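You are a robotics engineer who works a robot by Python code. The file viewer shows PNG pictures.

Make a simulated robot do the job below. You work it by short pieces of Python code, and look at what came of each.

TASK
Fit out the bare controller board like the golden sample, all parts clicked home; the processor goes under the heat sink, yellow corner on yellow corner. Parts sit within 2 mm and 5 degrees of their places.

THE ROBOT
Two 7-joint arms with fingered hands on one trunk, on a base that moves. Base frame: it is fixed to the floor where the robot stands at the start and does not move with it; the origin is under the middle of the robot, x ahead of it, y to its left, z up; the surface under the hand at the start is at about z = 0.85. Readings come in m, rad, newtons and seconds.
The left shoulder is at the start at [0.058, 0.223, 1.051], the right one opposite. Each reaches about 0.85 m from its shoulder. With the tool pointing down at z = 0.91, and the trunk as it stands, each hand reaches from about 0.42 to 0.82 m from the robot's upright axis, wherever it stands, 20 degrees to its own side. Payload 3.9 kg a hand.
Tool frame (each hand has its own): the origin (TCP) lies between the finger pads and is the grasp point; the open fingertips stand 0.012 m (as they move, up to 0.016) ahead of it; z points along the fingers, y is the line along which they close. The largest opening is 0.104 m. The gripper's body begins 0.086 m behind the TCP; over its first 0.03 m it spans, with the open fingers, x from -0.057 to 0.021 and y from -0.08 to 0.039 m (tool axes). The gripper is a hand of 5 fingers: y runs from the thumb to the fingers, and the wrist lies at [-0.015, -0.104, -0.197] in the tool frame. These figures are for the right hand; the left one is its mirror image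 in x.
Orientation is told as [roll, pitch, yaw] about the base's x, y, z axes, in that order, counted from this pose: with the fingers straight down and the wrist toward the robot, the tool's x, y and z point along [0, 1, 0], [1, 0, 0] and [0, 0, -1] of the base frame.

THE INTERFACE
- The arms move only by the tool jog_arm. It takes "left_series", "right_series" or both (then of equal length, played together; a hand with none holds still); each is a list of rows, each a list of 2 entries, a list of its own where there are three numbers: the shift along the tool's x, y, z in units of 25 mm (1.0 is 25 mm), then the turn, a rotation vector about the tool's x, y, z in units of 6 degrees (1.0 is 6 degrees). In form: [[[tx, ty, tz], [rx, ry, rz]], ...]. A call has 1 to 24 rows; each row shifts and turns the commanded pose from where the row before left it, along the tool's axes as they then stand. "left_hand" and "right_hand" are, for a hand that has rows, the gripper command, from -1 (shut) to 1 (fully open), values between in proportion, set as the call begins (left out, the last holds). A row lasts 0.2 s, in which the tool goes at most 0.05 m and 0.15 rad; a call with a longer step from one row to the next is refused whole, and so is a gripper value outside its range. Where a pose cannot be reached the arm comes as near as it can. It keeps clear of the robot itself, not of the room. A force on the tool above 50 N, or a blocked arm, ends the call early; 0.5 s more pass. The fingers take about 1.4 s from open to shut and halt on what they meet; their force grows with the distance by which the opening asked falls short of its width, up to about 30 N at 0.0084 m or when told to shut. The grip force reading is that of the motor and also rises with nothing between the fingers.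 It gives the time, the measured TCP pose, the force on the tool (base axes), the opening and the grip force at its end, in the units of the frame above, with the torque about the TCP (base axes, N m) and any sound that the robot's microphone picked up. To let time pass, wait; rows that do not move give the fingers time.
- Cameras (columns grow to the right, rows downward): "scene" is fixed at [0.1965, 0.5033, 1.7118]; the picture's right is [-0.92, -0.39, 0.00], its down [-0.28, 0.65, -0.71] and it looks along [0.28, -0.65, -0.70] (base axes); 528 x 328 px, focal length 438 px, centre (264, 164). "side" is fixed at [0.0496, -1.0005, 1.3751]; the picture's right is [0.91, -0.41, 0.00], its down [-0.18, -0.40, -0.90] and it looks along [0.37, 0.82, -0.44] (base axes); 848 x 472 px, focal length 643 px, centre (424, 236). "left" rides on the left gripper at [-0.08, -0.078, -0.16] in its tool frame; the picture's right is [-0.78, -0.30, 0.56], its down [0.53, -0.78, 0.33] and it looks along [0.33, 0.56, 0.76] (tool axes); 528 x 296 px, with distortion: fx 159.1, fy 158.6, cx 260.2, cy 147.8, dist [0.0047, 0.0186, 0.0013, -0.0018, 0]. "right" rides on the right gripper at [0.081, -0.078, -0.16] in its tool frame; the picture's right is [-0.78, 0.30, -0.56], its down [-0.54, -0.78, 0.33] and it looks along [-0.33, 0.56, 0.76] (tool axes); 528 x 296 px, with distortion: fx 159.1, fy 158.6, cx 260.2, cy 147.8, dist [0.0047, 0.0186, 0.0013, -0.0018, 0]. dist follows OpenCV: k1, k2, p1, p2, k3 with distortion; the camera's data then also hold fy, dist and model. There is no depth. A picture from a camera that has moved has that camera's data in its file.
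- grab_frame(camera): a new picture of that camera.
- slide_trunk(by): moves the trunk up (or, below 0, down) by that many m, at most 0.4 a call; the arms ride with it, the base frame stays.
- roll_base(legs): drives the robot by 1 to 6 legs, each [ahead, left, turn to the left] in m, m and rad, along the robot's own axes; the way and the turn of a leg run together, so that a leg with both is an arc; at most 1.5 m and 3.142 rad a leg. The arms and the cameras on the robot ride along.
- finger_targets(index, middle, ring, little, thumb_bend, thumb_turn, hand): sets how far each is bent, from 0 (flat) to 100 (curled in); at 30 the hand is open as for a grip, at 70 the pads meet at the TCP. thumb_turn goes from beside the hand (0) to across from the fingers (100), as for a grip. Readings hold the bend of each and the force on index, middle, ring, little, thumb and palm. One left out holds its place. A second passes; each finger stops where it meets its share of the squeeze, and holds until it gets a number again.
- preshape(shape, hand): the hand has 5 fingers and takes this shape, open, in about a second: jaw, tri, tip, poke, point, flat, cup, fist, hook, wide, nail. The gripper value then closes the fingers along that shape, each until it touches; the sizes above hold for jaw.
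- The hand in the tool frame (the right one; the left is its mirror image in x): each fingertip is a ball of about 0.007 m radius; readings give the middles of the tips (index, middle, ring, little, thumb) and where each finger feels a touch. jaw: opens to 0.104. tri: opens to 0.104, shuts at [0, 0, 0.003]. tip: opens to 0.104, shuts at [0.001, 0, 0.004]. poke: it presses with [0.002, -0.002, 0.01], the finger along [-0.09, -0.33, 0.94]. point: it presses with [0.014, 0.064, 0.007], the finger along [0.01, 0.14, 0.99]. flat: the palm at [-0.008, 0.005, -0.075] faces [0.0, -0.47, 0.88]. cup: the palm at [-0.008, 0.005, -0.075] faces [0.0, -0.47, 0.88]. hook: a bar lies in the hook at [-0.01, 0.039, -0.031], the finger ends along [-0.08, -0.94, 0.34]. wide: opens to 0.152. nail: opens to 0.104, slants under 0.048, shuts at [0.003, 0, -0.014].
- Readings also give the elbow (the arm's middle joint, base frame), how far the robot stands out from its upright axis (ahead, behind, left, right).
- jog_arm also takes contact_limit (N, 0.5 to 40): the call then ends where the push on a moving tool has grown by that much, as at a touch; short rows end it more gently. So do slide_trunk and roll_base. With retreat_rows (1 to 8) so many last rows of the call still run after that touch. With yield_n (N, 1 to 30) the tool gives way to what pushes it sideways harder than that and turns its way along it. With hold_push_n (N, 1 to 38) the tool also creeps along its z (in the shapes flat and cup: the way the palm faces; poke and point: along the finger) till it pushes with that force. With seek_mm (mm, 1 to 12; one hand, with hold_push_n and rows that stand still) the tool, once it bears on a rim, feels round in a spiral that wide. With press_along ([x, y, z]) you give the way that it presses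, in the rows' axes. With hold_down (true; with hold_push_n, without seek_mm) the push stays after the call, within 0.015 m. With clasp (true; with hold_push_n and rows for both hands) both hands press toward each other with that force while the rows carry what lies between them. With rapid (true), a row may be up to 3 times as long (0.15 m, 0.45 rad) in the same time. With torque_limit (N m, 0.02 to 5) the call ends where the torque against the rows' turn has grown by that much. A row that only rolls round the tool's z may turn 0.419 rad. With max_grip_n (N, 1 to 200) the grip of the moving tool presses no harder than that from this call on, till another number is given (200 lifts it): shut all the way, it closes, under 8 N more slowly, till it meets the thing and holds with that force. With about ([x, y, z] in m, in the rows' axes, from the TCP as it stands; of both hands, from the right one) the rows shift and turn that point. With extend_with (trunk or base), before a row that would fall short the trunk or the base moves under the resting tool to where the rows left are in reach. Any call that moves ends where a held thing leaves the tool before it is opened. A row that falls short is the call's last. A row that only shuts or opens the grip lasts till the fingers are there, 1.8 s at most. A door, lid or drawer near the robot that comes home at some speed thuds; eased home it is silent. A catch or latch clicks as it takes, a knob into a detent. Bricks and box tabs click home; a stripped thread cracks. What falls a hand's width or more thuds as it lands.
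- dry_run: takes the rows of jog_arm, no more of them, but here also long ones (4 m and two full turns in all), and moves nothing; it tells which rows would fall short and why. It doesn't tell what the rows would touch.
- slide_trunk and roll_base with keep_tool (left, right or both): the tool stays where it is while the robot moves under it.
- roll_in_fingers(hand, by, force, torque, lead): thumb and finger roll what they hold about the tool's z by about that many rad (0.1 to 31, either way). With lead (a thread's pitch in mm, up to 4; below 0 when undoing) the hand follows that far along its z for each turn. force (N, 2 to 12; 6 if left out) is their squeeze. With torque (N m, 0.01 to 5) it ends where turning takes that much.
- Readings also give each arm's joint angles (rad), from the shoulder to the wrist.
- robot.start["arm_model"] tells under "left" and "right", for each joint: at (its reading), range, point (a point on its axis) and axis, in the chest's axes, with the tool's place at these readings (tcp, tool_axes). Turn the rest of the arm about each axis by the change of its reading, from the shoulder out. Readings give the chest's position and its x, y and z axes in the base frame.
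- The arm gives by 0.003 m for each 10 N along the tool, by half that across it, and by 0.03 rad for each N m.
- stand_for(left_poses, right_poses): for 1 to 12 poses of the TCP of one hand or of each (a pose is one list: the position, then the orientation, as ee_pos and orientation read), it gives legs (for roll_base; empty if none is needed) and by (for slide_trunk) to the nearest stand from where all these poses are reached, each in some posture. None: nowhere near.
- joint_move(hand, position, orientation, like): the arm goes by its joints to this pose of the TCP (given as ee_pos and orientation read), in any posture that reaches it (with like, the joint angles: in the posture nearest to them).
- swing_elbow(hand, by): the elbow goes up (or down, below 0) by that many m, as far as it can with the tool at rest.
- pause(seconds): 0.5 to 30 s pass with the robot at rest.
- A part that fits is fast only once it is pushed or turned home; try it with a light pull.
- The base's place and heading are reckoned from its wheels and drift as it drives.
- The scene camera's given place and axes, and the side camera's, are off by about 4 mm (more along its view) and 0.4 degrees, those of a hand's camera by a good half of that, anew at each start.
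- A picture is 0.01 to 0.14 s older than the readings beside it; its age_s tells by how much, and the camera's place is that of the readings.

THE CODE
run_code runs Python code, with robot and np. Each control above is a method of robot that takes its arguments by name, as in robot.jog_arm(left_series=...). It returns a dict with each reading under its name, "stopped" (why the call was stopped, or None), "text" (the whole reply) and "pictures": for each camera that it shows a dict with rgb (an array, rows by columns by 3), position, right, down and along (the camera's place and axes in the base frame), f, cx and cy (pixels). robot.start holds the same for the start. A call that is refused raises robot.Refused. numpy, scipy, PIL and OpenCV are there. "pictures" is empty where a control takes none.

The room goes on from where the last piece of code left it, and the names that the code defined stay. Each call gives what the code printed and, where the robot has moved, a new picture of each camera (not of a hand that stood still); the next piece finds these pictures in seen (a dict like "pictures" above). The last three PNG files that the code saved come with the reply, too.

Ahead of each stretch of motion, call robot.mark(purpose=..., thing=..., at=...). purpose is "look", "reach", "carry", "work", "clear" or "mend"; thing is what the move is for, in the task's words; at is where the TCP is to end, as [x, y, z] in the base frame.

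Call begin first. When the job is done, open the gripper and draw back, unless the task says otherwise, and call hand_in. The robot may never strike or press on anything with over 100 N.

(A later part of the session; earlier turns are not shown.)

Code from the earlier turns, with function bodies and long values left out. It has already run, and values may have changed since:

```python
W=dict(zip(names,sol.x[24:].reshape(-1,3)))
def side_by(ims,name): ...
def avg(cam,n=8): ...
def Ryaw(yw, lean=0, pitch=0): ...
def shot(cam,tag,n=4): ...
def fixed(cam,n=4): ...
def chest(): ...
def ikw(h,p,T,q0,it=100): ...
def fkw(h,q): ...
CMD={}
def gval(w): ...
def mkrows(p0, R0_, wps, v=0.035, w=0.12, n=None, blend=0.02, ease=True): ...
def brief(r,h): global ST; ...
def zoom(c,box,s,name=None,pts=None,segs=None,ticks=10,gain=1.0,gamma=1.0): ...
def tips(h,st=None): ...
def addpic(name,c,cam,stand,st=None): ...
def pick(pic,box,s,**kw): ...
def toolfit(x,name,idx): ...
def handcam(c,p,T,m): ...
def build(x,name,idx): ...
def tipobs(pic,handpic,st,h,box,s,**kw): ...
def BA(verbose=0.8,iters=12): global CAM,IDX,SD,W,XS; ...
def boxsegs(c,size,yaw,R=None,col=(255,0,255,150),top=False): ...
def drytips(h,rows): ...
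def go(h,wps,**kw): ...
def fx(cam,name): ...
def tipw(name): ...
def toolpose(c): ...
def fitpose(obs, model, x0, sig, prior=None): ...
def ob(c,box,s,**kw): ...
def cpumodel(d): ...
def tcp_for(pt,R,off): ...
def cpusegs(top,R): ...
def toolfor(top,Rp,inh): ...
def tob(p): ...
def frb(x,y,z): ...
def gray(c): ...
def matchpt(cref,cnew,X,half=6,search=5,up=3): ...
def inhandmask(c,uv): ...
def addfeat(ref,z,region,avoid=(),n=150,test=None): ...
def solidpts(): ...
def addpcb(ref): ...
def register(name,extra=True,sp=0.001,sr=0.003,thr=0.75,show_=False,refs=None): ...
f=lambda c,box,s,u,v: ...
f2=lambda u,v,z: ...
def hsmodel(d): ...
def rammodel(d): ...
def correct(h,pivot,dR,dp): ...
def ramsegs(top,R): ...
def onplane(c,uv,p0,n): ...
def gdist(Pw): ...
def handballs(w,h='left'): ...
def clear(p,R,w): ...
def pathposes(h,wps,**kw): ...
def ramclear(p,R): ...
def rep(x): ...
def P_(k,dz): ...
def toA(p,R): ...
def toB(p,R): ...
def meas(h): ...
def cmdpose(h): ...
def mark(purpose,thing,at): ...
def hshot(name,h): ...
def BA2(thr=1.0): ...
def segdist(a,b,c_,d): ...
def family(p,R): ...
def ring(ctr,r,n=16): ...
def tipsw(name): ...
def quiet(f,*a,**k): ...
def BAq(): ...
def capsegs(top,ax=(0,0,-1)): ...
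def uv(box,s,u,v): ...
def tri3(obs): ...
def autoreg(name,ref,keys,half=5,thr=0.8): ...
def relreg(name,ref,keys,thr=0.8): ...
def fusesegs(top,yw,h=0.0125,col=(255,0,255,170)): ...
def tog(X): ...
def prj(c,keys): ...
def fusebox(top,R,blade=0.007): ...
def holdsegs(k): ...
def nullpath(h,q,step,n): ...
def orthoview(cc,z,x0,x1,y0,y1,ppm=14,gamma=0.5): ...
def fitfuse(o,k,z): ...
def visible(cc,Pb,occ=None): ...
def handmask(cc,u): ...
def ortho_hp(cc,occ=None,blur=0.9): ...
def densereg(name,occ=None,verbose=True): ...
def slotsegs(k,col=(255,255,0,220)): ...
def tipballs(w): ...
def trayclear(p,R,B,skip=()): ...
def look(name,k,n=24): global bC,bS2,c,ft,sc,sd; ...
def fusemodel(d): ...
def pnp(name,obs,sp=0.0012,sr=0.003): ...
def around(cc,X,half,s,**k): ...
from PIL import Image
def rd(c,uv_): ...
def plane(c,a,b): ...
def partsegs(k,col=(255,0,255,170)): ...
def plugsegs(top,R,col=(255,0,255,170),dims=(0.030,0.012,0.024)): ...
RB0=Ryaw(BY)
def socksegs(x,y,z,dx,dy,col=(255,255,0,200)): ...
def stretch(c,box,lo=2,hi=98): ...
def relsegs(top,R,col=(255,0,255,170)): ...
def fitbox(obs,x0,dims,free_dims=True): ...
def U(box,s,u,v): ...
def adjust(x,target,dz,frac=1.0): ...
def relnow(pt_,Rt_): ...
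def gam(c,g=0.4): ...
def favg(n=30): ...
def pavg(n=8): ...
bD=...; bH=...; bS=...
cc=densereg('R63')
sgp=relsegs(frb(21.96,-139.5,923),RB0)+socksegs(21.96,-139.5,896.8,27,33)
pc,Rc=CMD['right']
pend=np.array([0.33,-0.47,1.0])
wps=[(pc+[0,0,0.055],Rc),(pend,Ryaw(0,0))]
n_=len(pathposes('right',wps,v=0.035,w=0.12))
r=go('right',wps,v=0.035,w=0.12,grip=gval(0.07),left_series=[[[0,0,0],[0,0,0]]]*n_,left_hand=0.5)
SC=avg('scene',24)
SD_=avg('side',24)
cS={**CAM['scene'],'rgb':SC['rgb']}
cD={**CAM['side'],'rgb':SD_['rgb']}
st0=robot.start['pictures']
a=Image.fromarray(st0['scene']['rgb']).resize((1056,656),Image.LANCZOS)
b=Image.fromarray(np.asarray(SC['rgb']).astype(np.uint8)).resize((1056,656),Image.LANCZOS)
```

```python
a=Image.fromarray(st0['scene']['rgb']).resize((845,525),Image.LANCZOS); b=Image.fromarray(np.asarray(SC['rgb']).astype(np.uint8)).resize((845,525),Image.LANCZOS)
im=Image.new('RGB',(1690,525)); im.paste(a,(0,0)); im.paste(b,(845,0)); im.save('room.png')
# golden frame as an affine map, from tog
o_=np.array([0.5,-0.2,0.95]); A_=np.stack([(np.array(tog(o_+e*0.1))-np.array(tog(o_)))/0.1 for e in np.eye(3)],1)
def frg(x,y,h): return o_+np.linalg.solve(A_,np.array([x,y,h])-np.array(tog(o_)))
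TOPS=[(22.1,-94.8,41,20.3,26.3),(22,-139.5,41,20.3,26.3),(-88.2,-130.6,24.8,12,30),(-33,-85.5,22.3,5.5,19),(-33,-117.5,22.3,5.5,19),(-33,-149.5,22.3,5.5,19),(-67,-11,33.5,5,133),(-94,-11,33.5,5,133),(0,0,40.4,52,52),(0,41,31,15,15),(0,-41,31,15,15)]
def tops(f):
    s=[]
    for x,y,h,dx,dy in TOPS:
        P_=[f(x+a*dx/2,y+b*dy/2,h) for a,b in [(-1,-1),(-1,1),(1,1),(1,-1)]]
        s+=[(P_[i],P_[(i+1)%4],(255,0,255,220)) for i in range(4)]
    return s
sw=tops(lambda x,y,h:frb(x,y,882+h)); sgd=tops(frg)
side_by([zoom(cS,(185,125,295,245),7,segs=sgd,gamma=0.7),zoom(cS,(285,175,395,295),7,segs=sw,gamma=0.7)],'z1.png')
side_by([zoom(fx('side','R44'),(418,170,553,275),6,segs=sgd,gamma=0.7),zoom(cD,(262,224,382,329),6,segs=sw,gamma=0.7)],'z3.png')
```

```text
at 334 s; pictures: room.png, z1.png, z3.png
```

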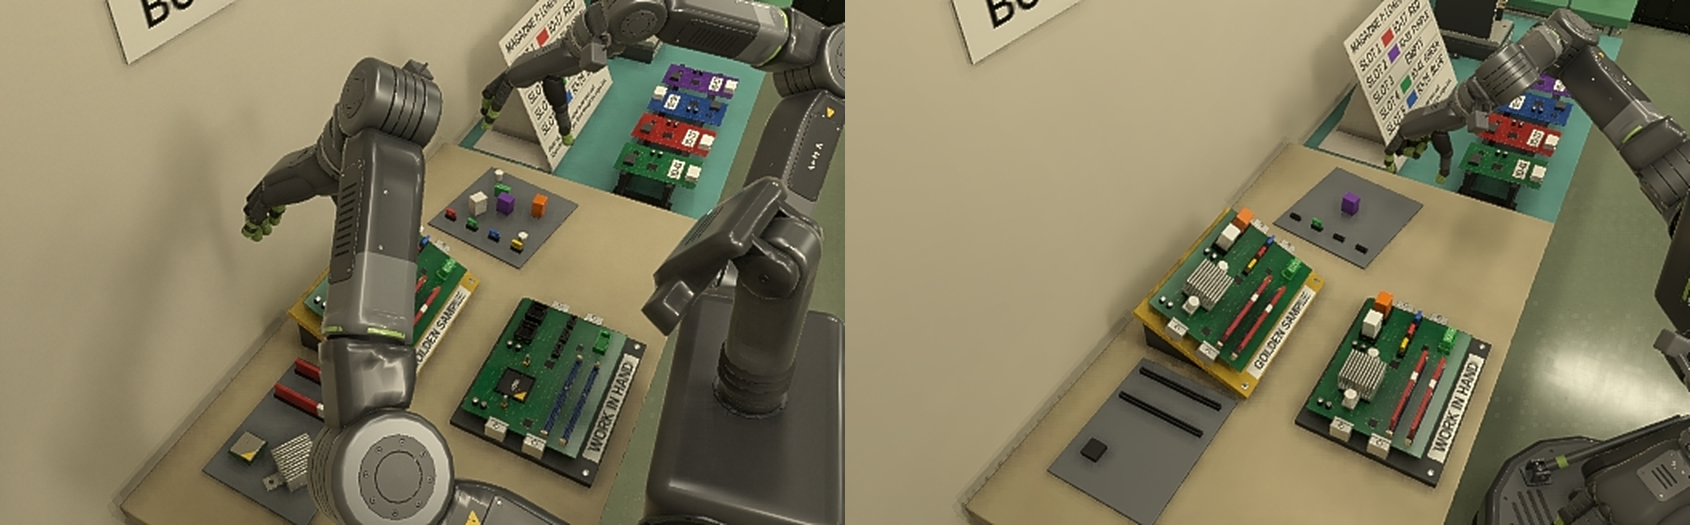

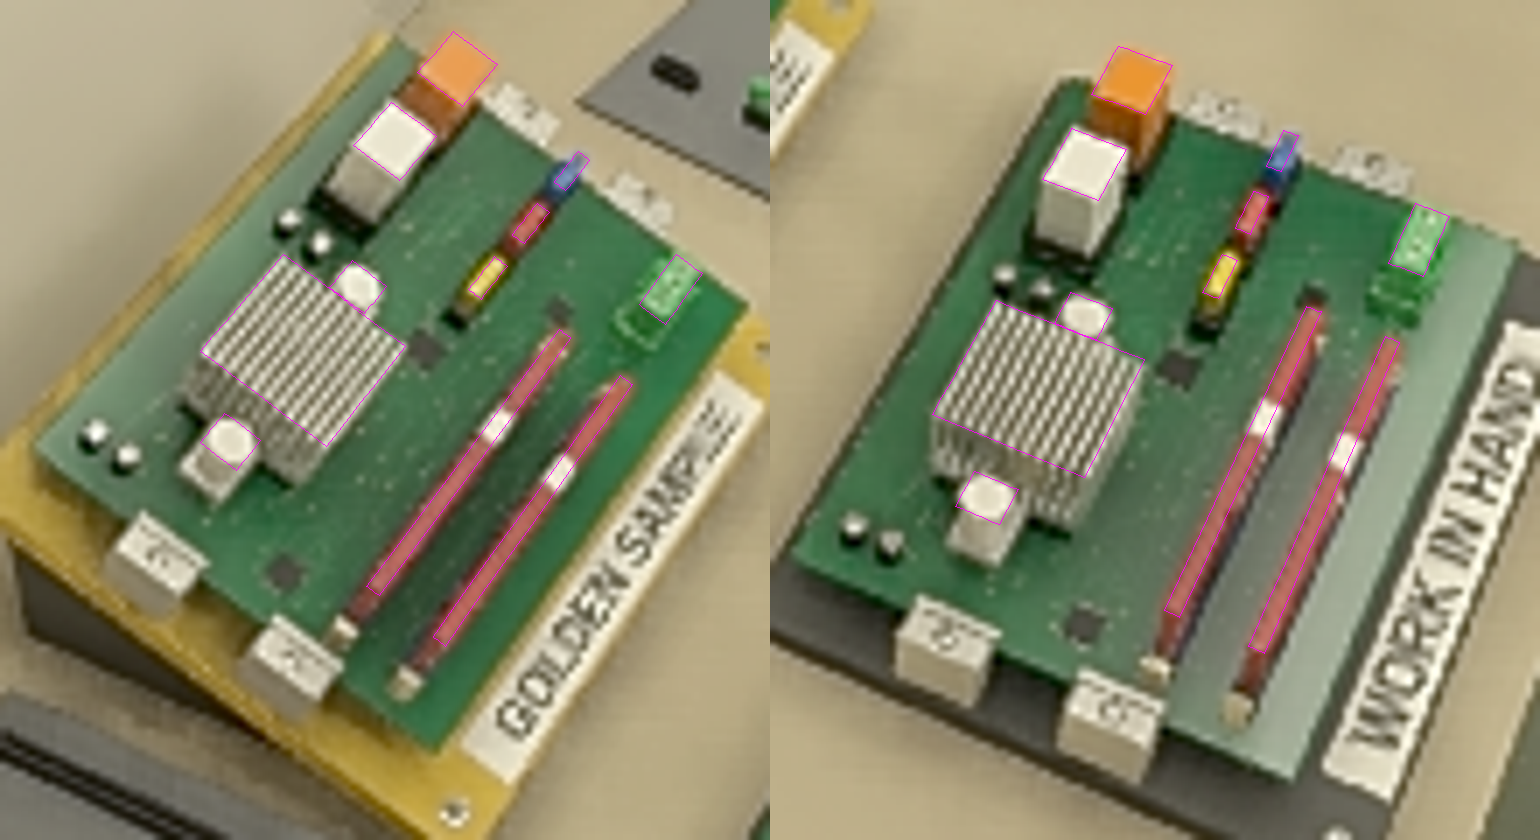

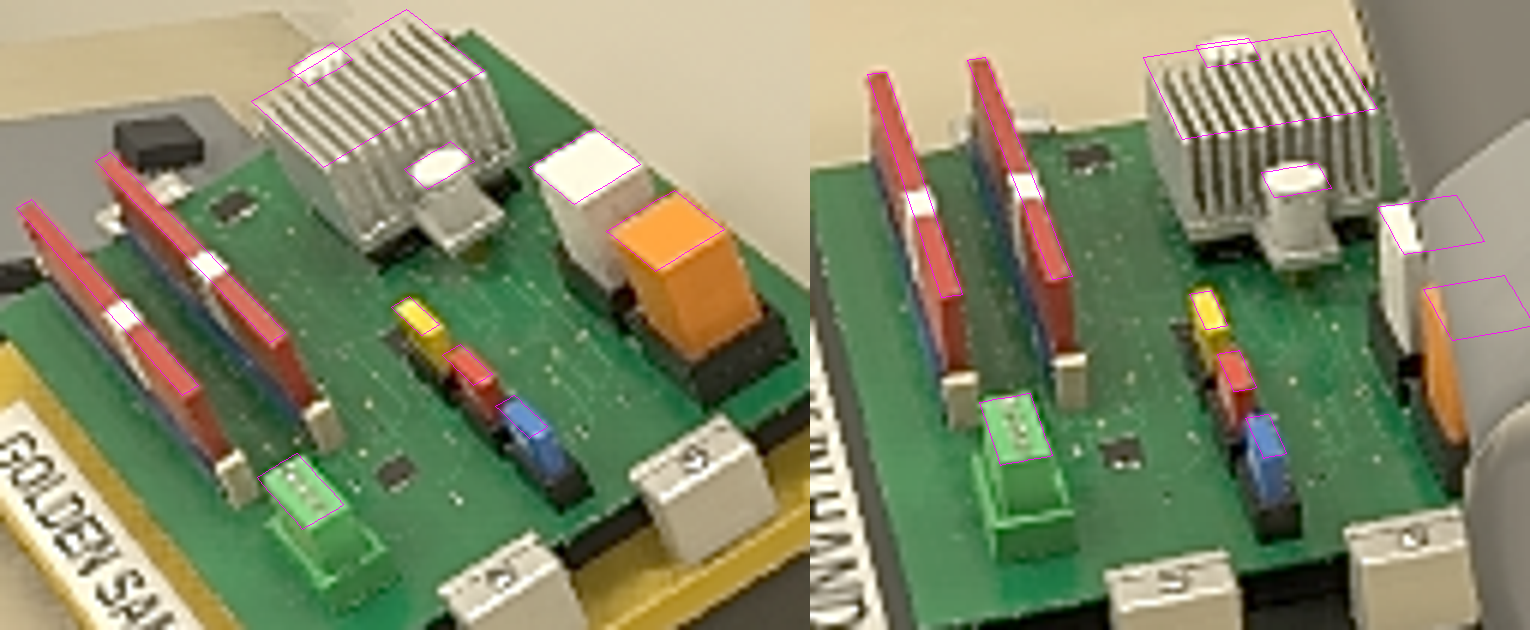

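Request:
hand_in()

```text
Handed in.
```

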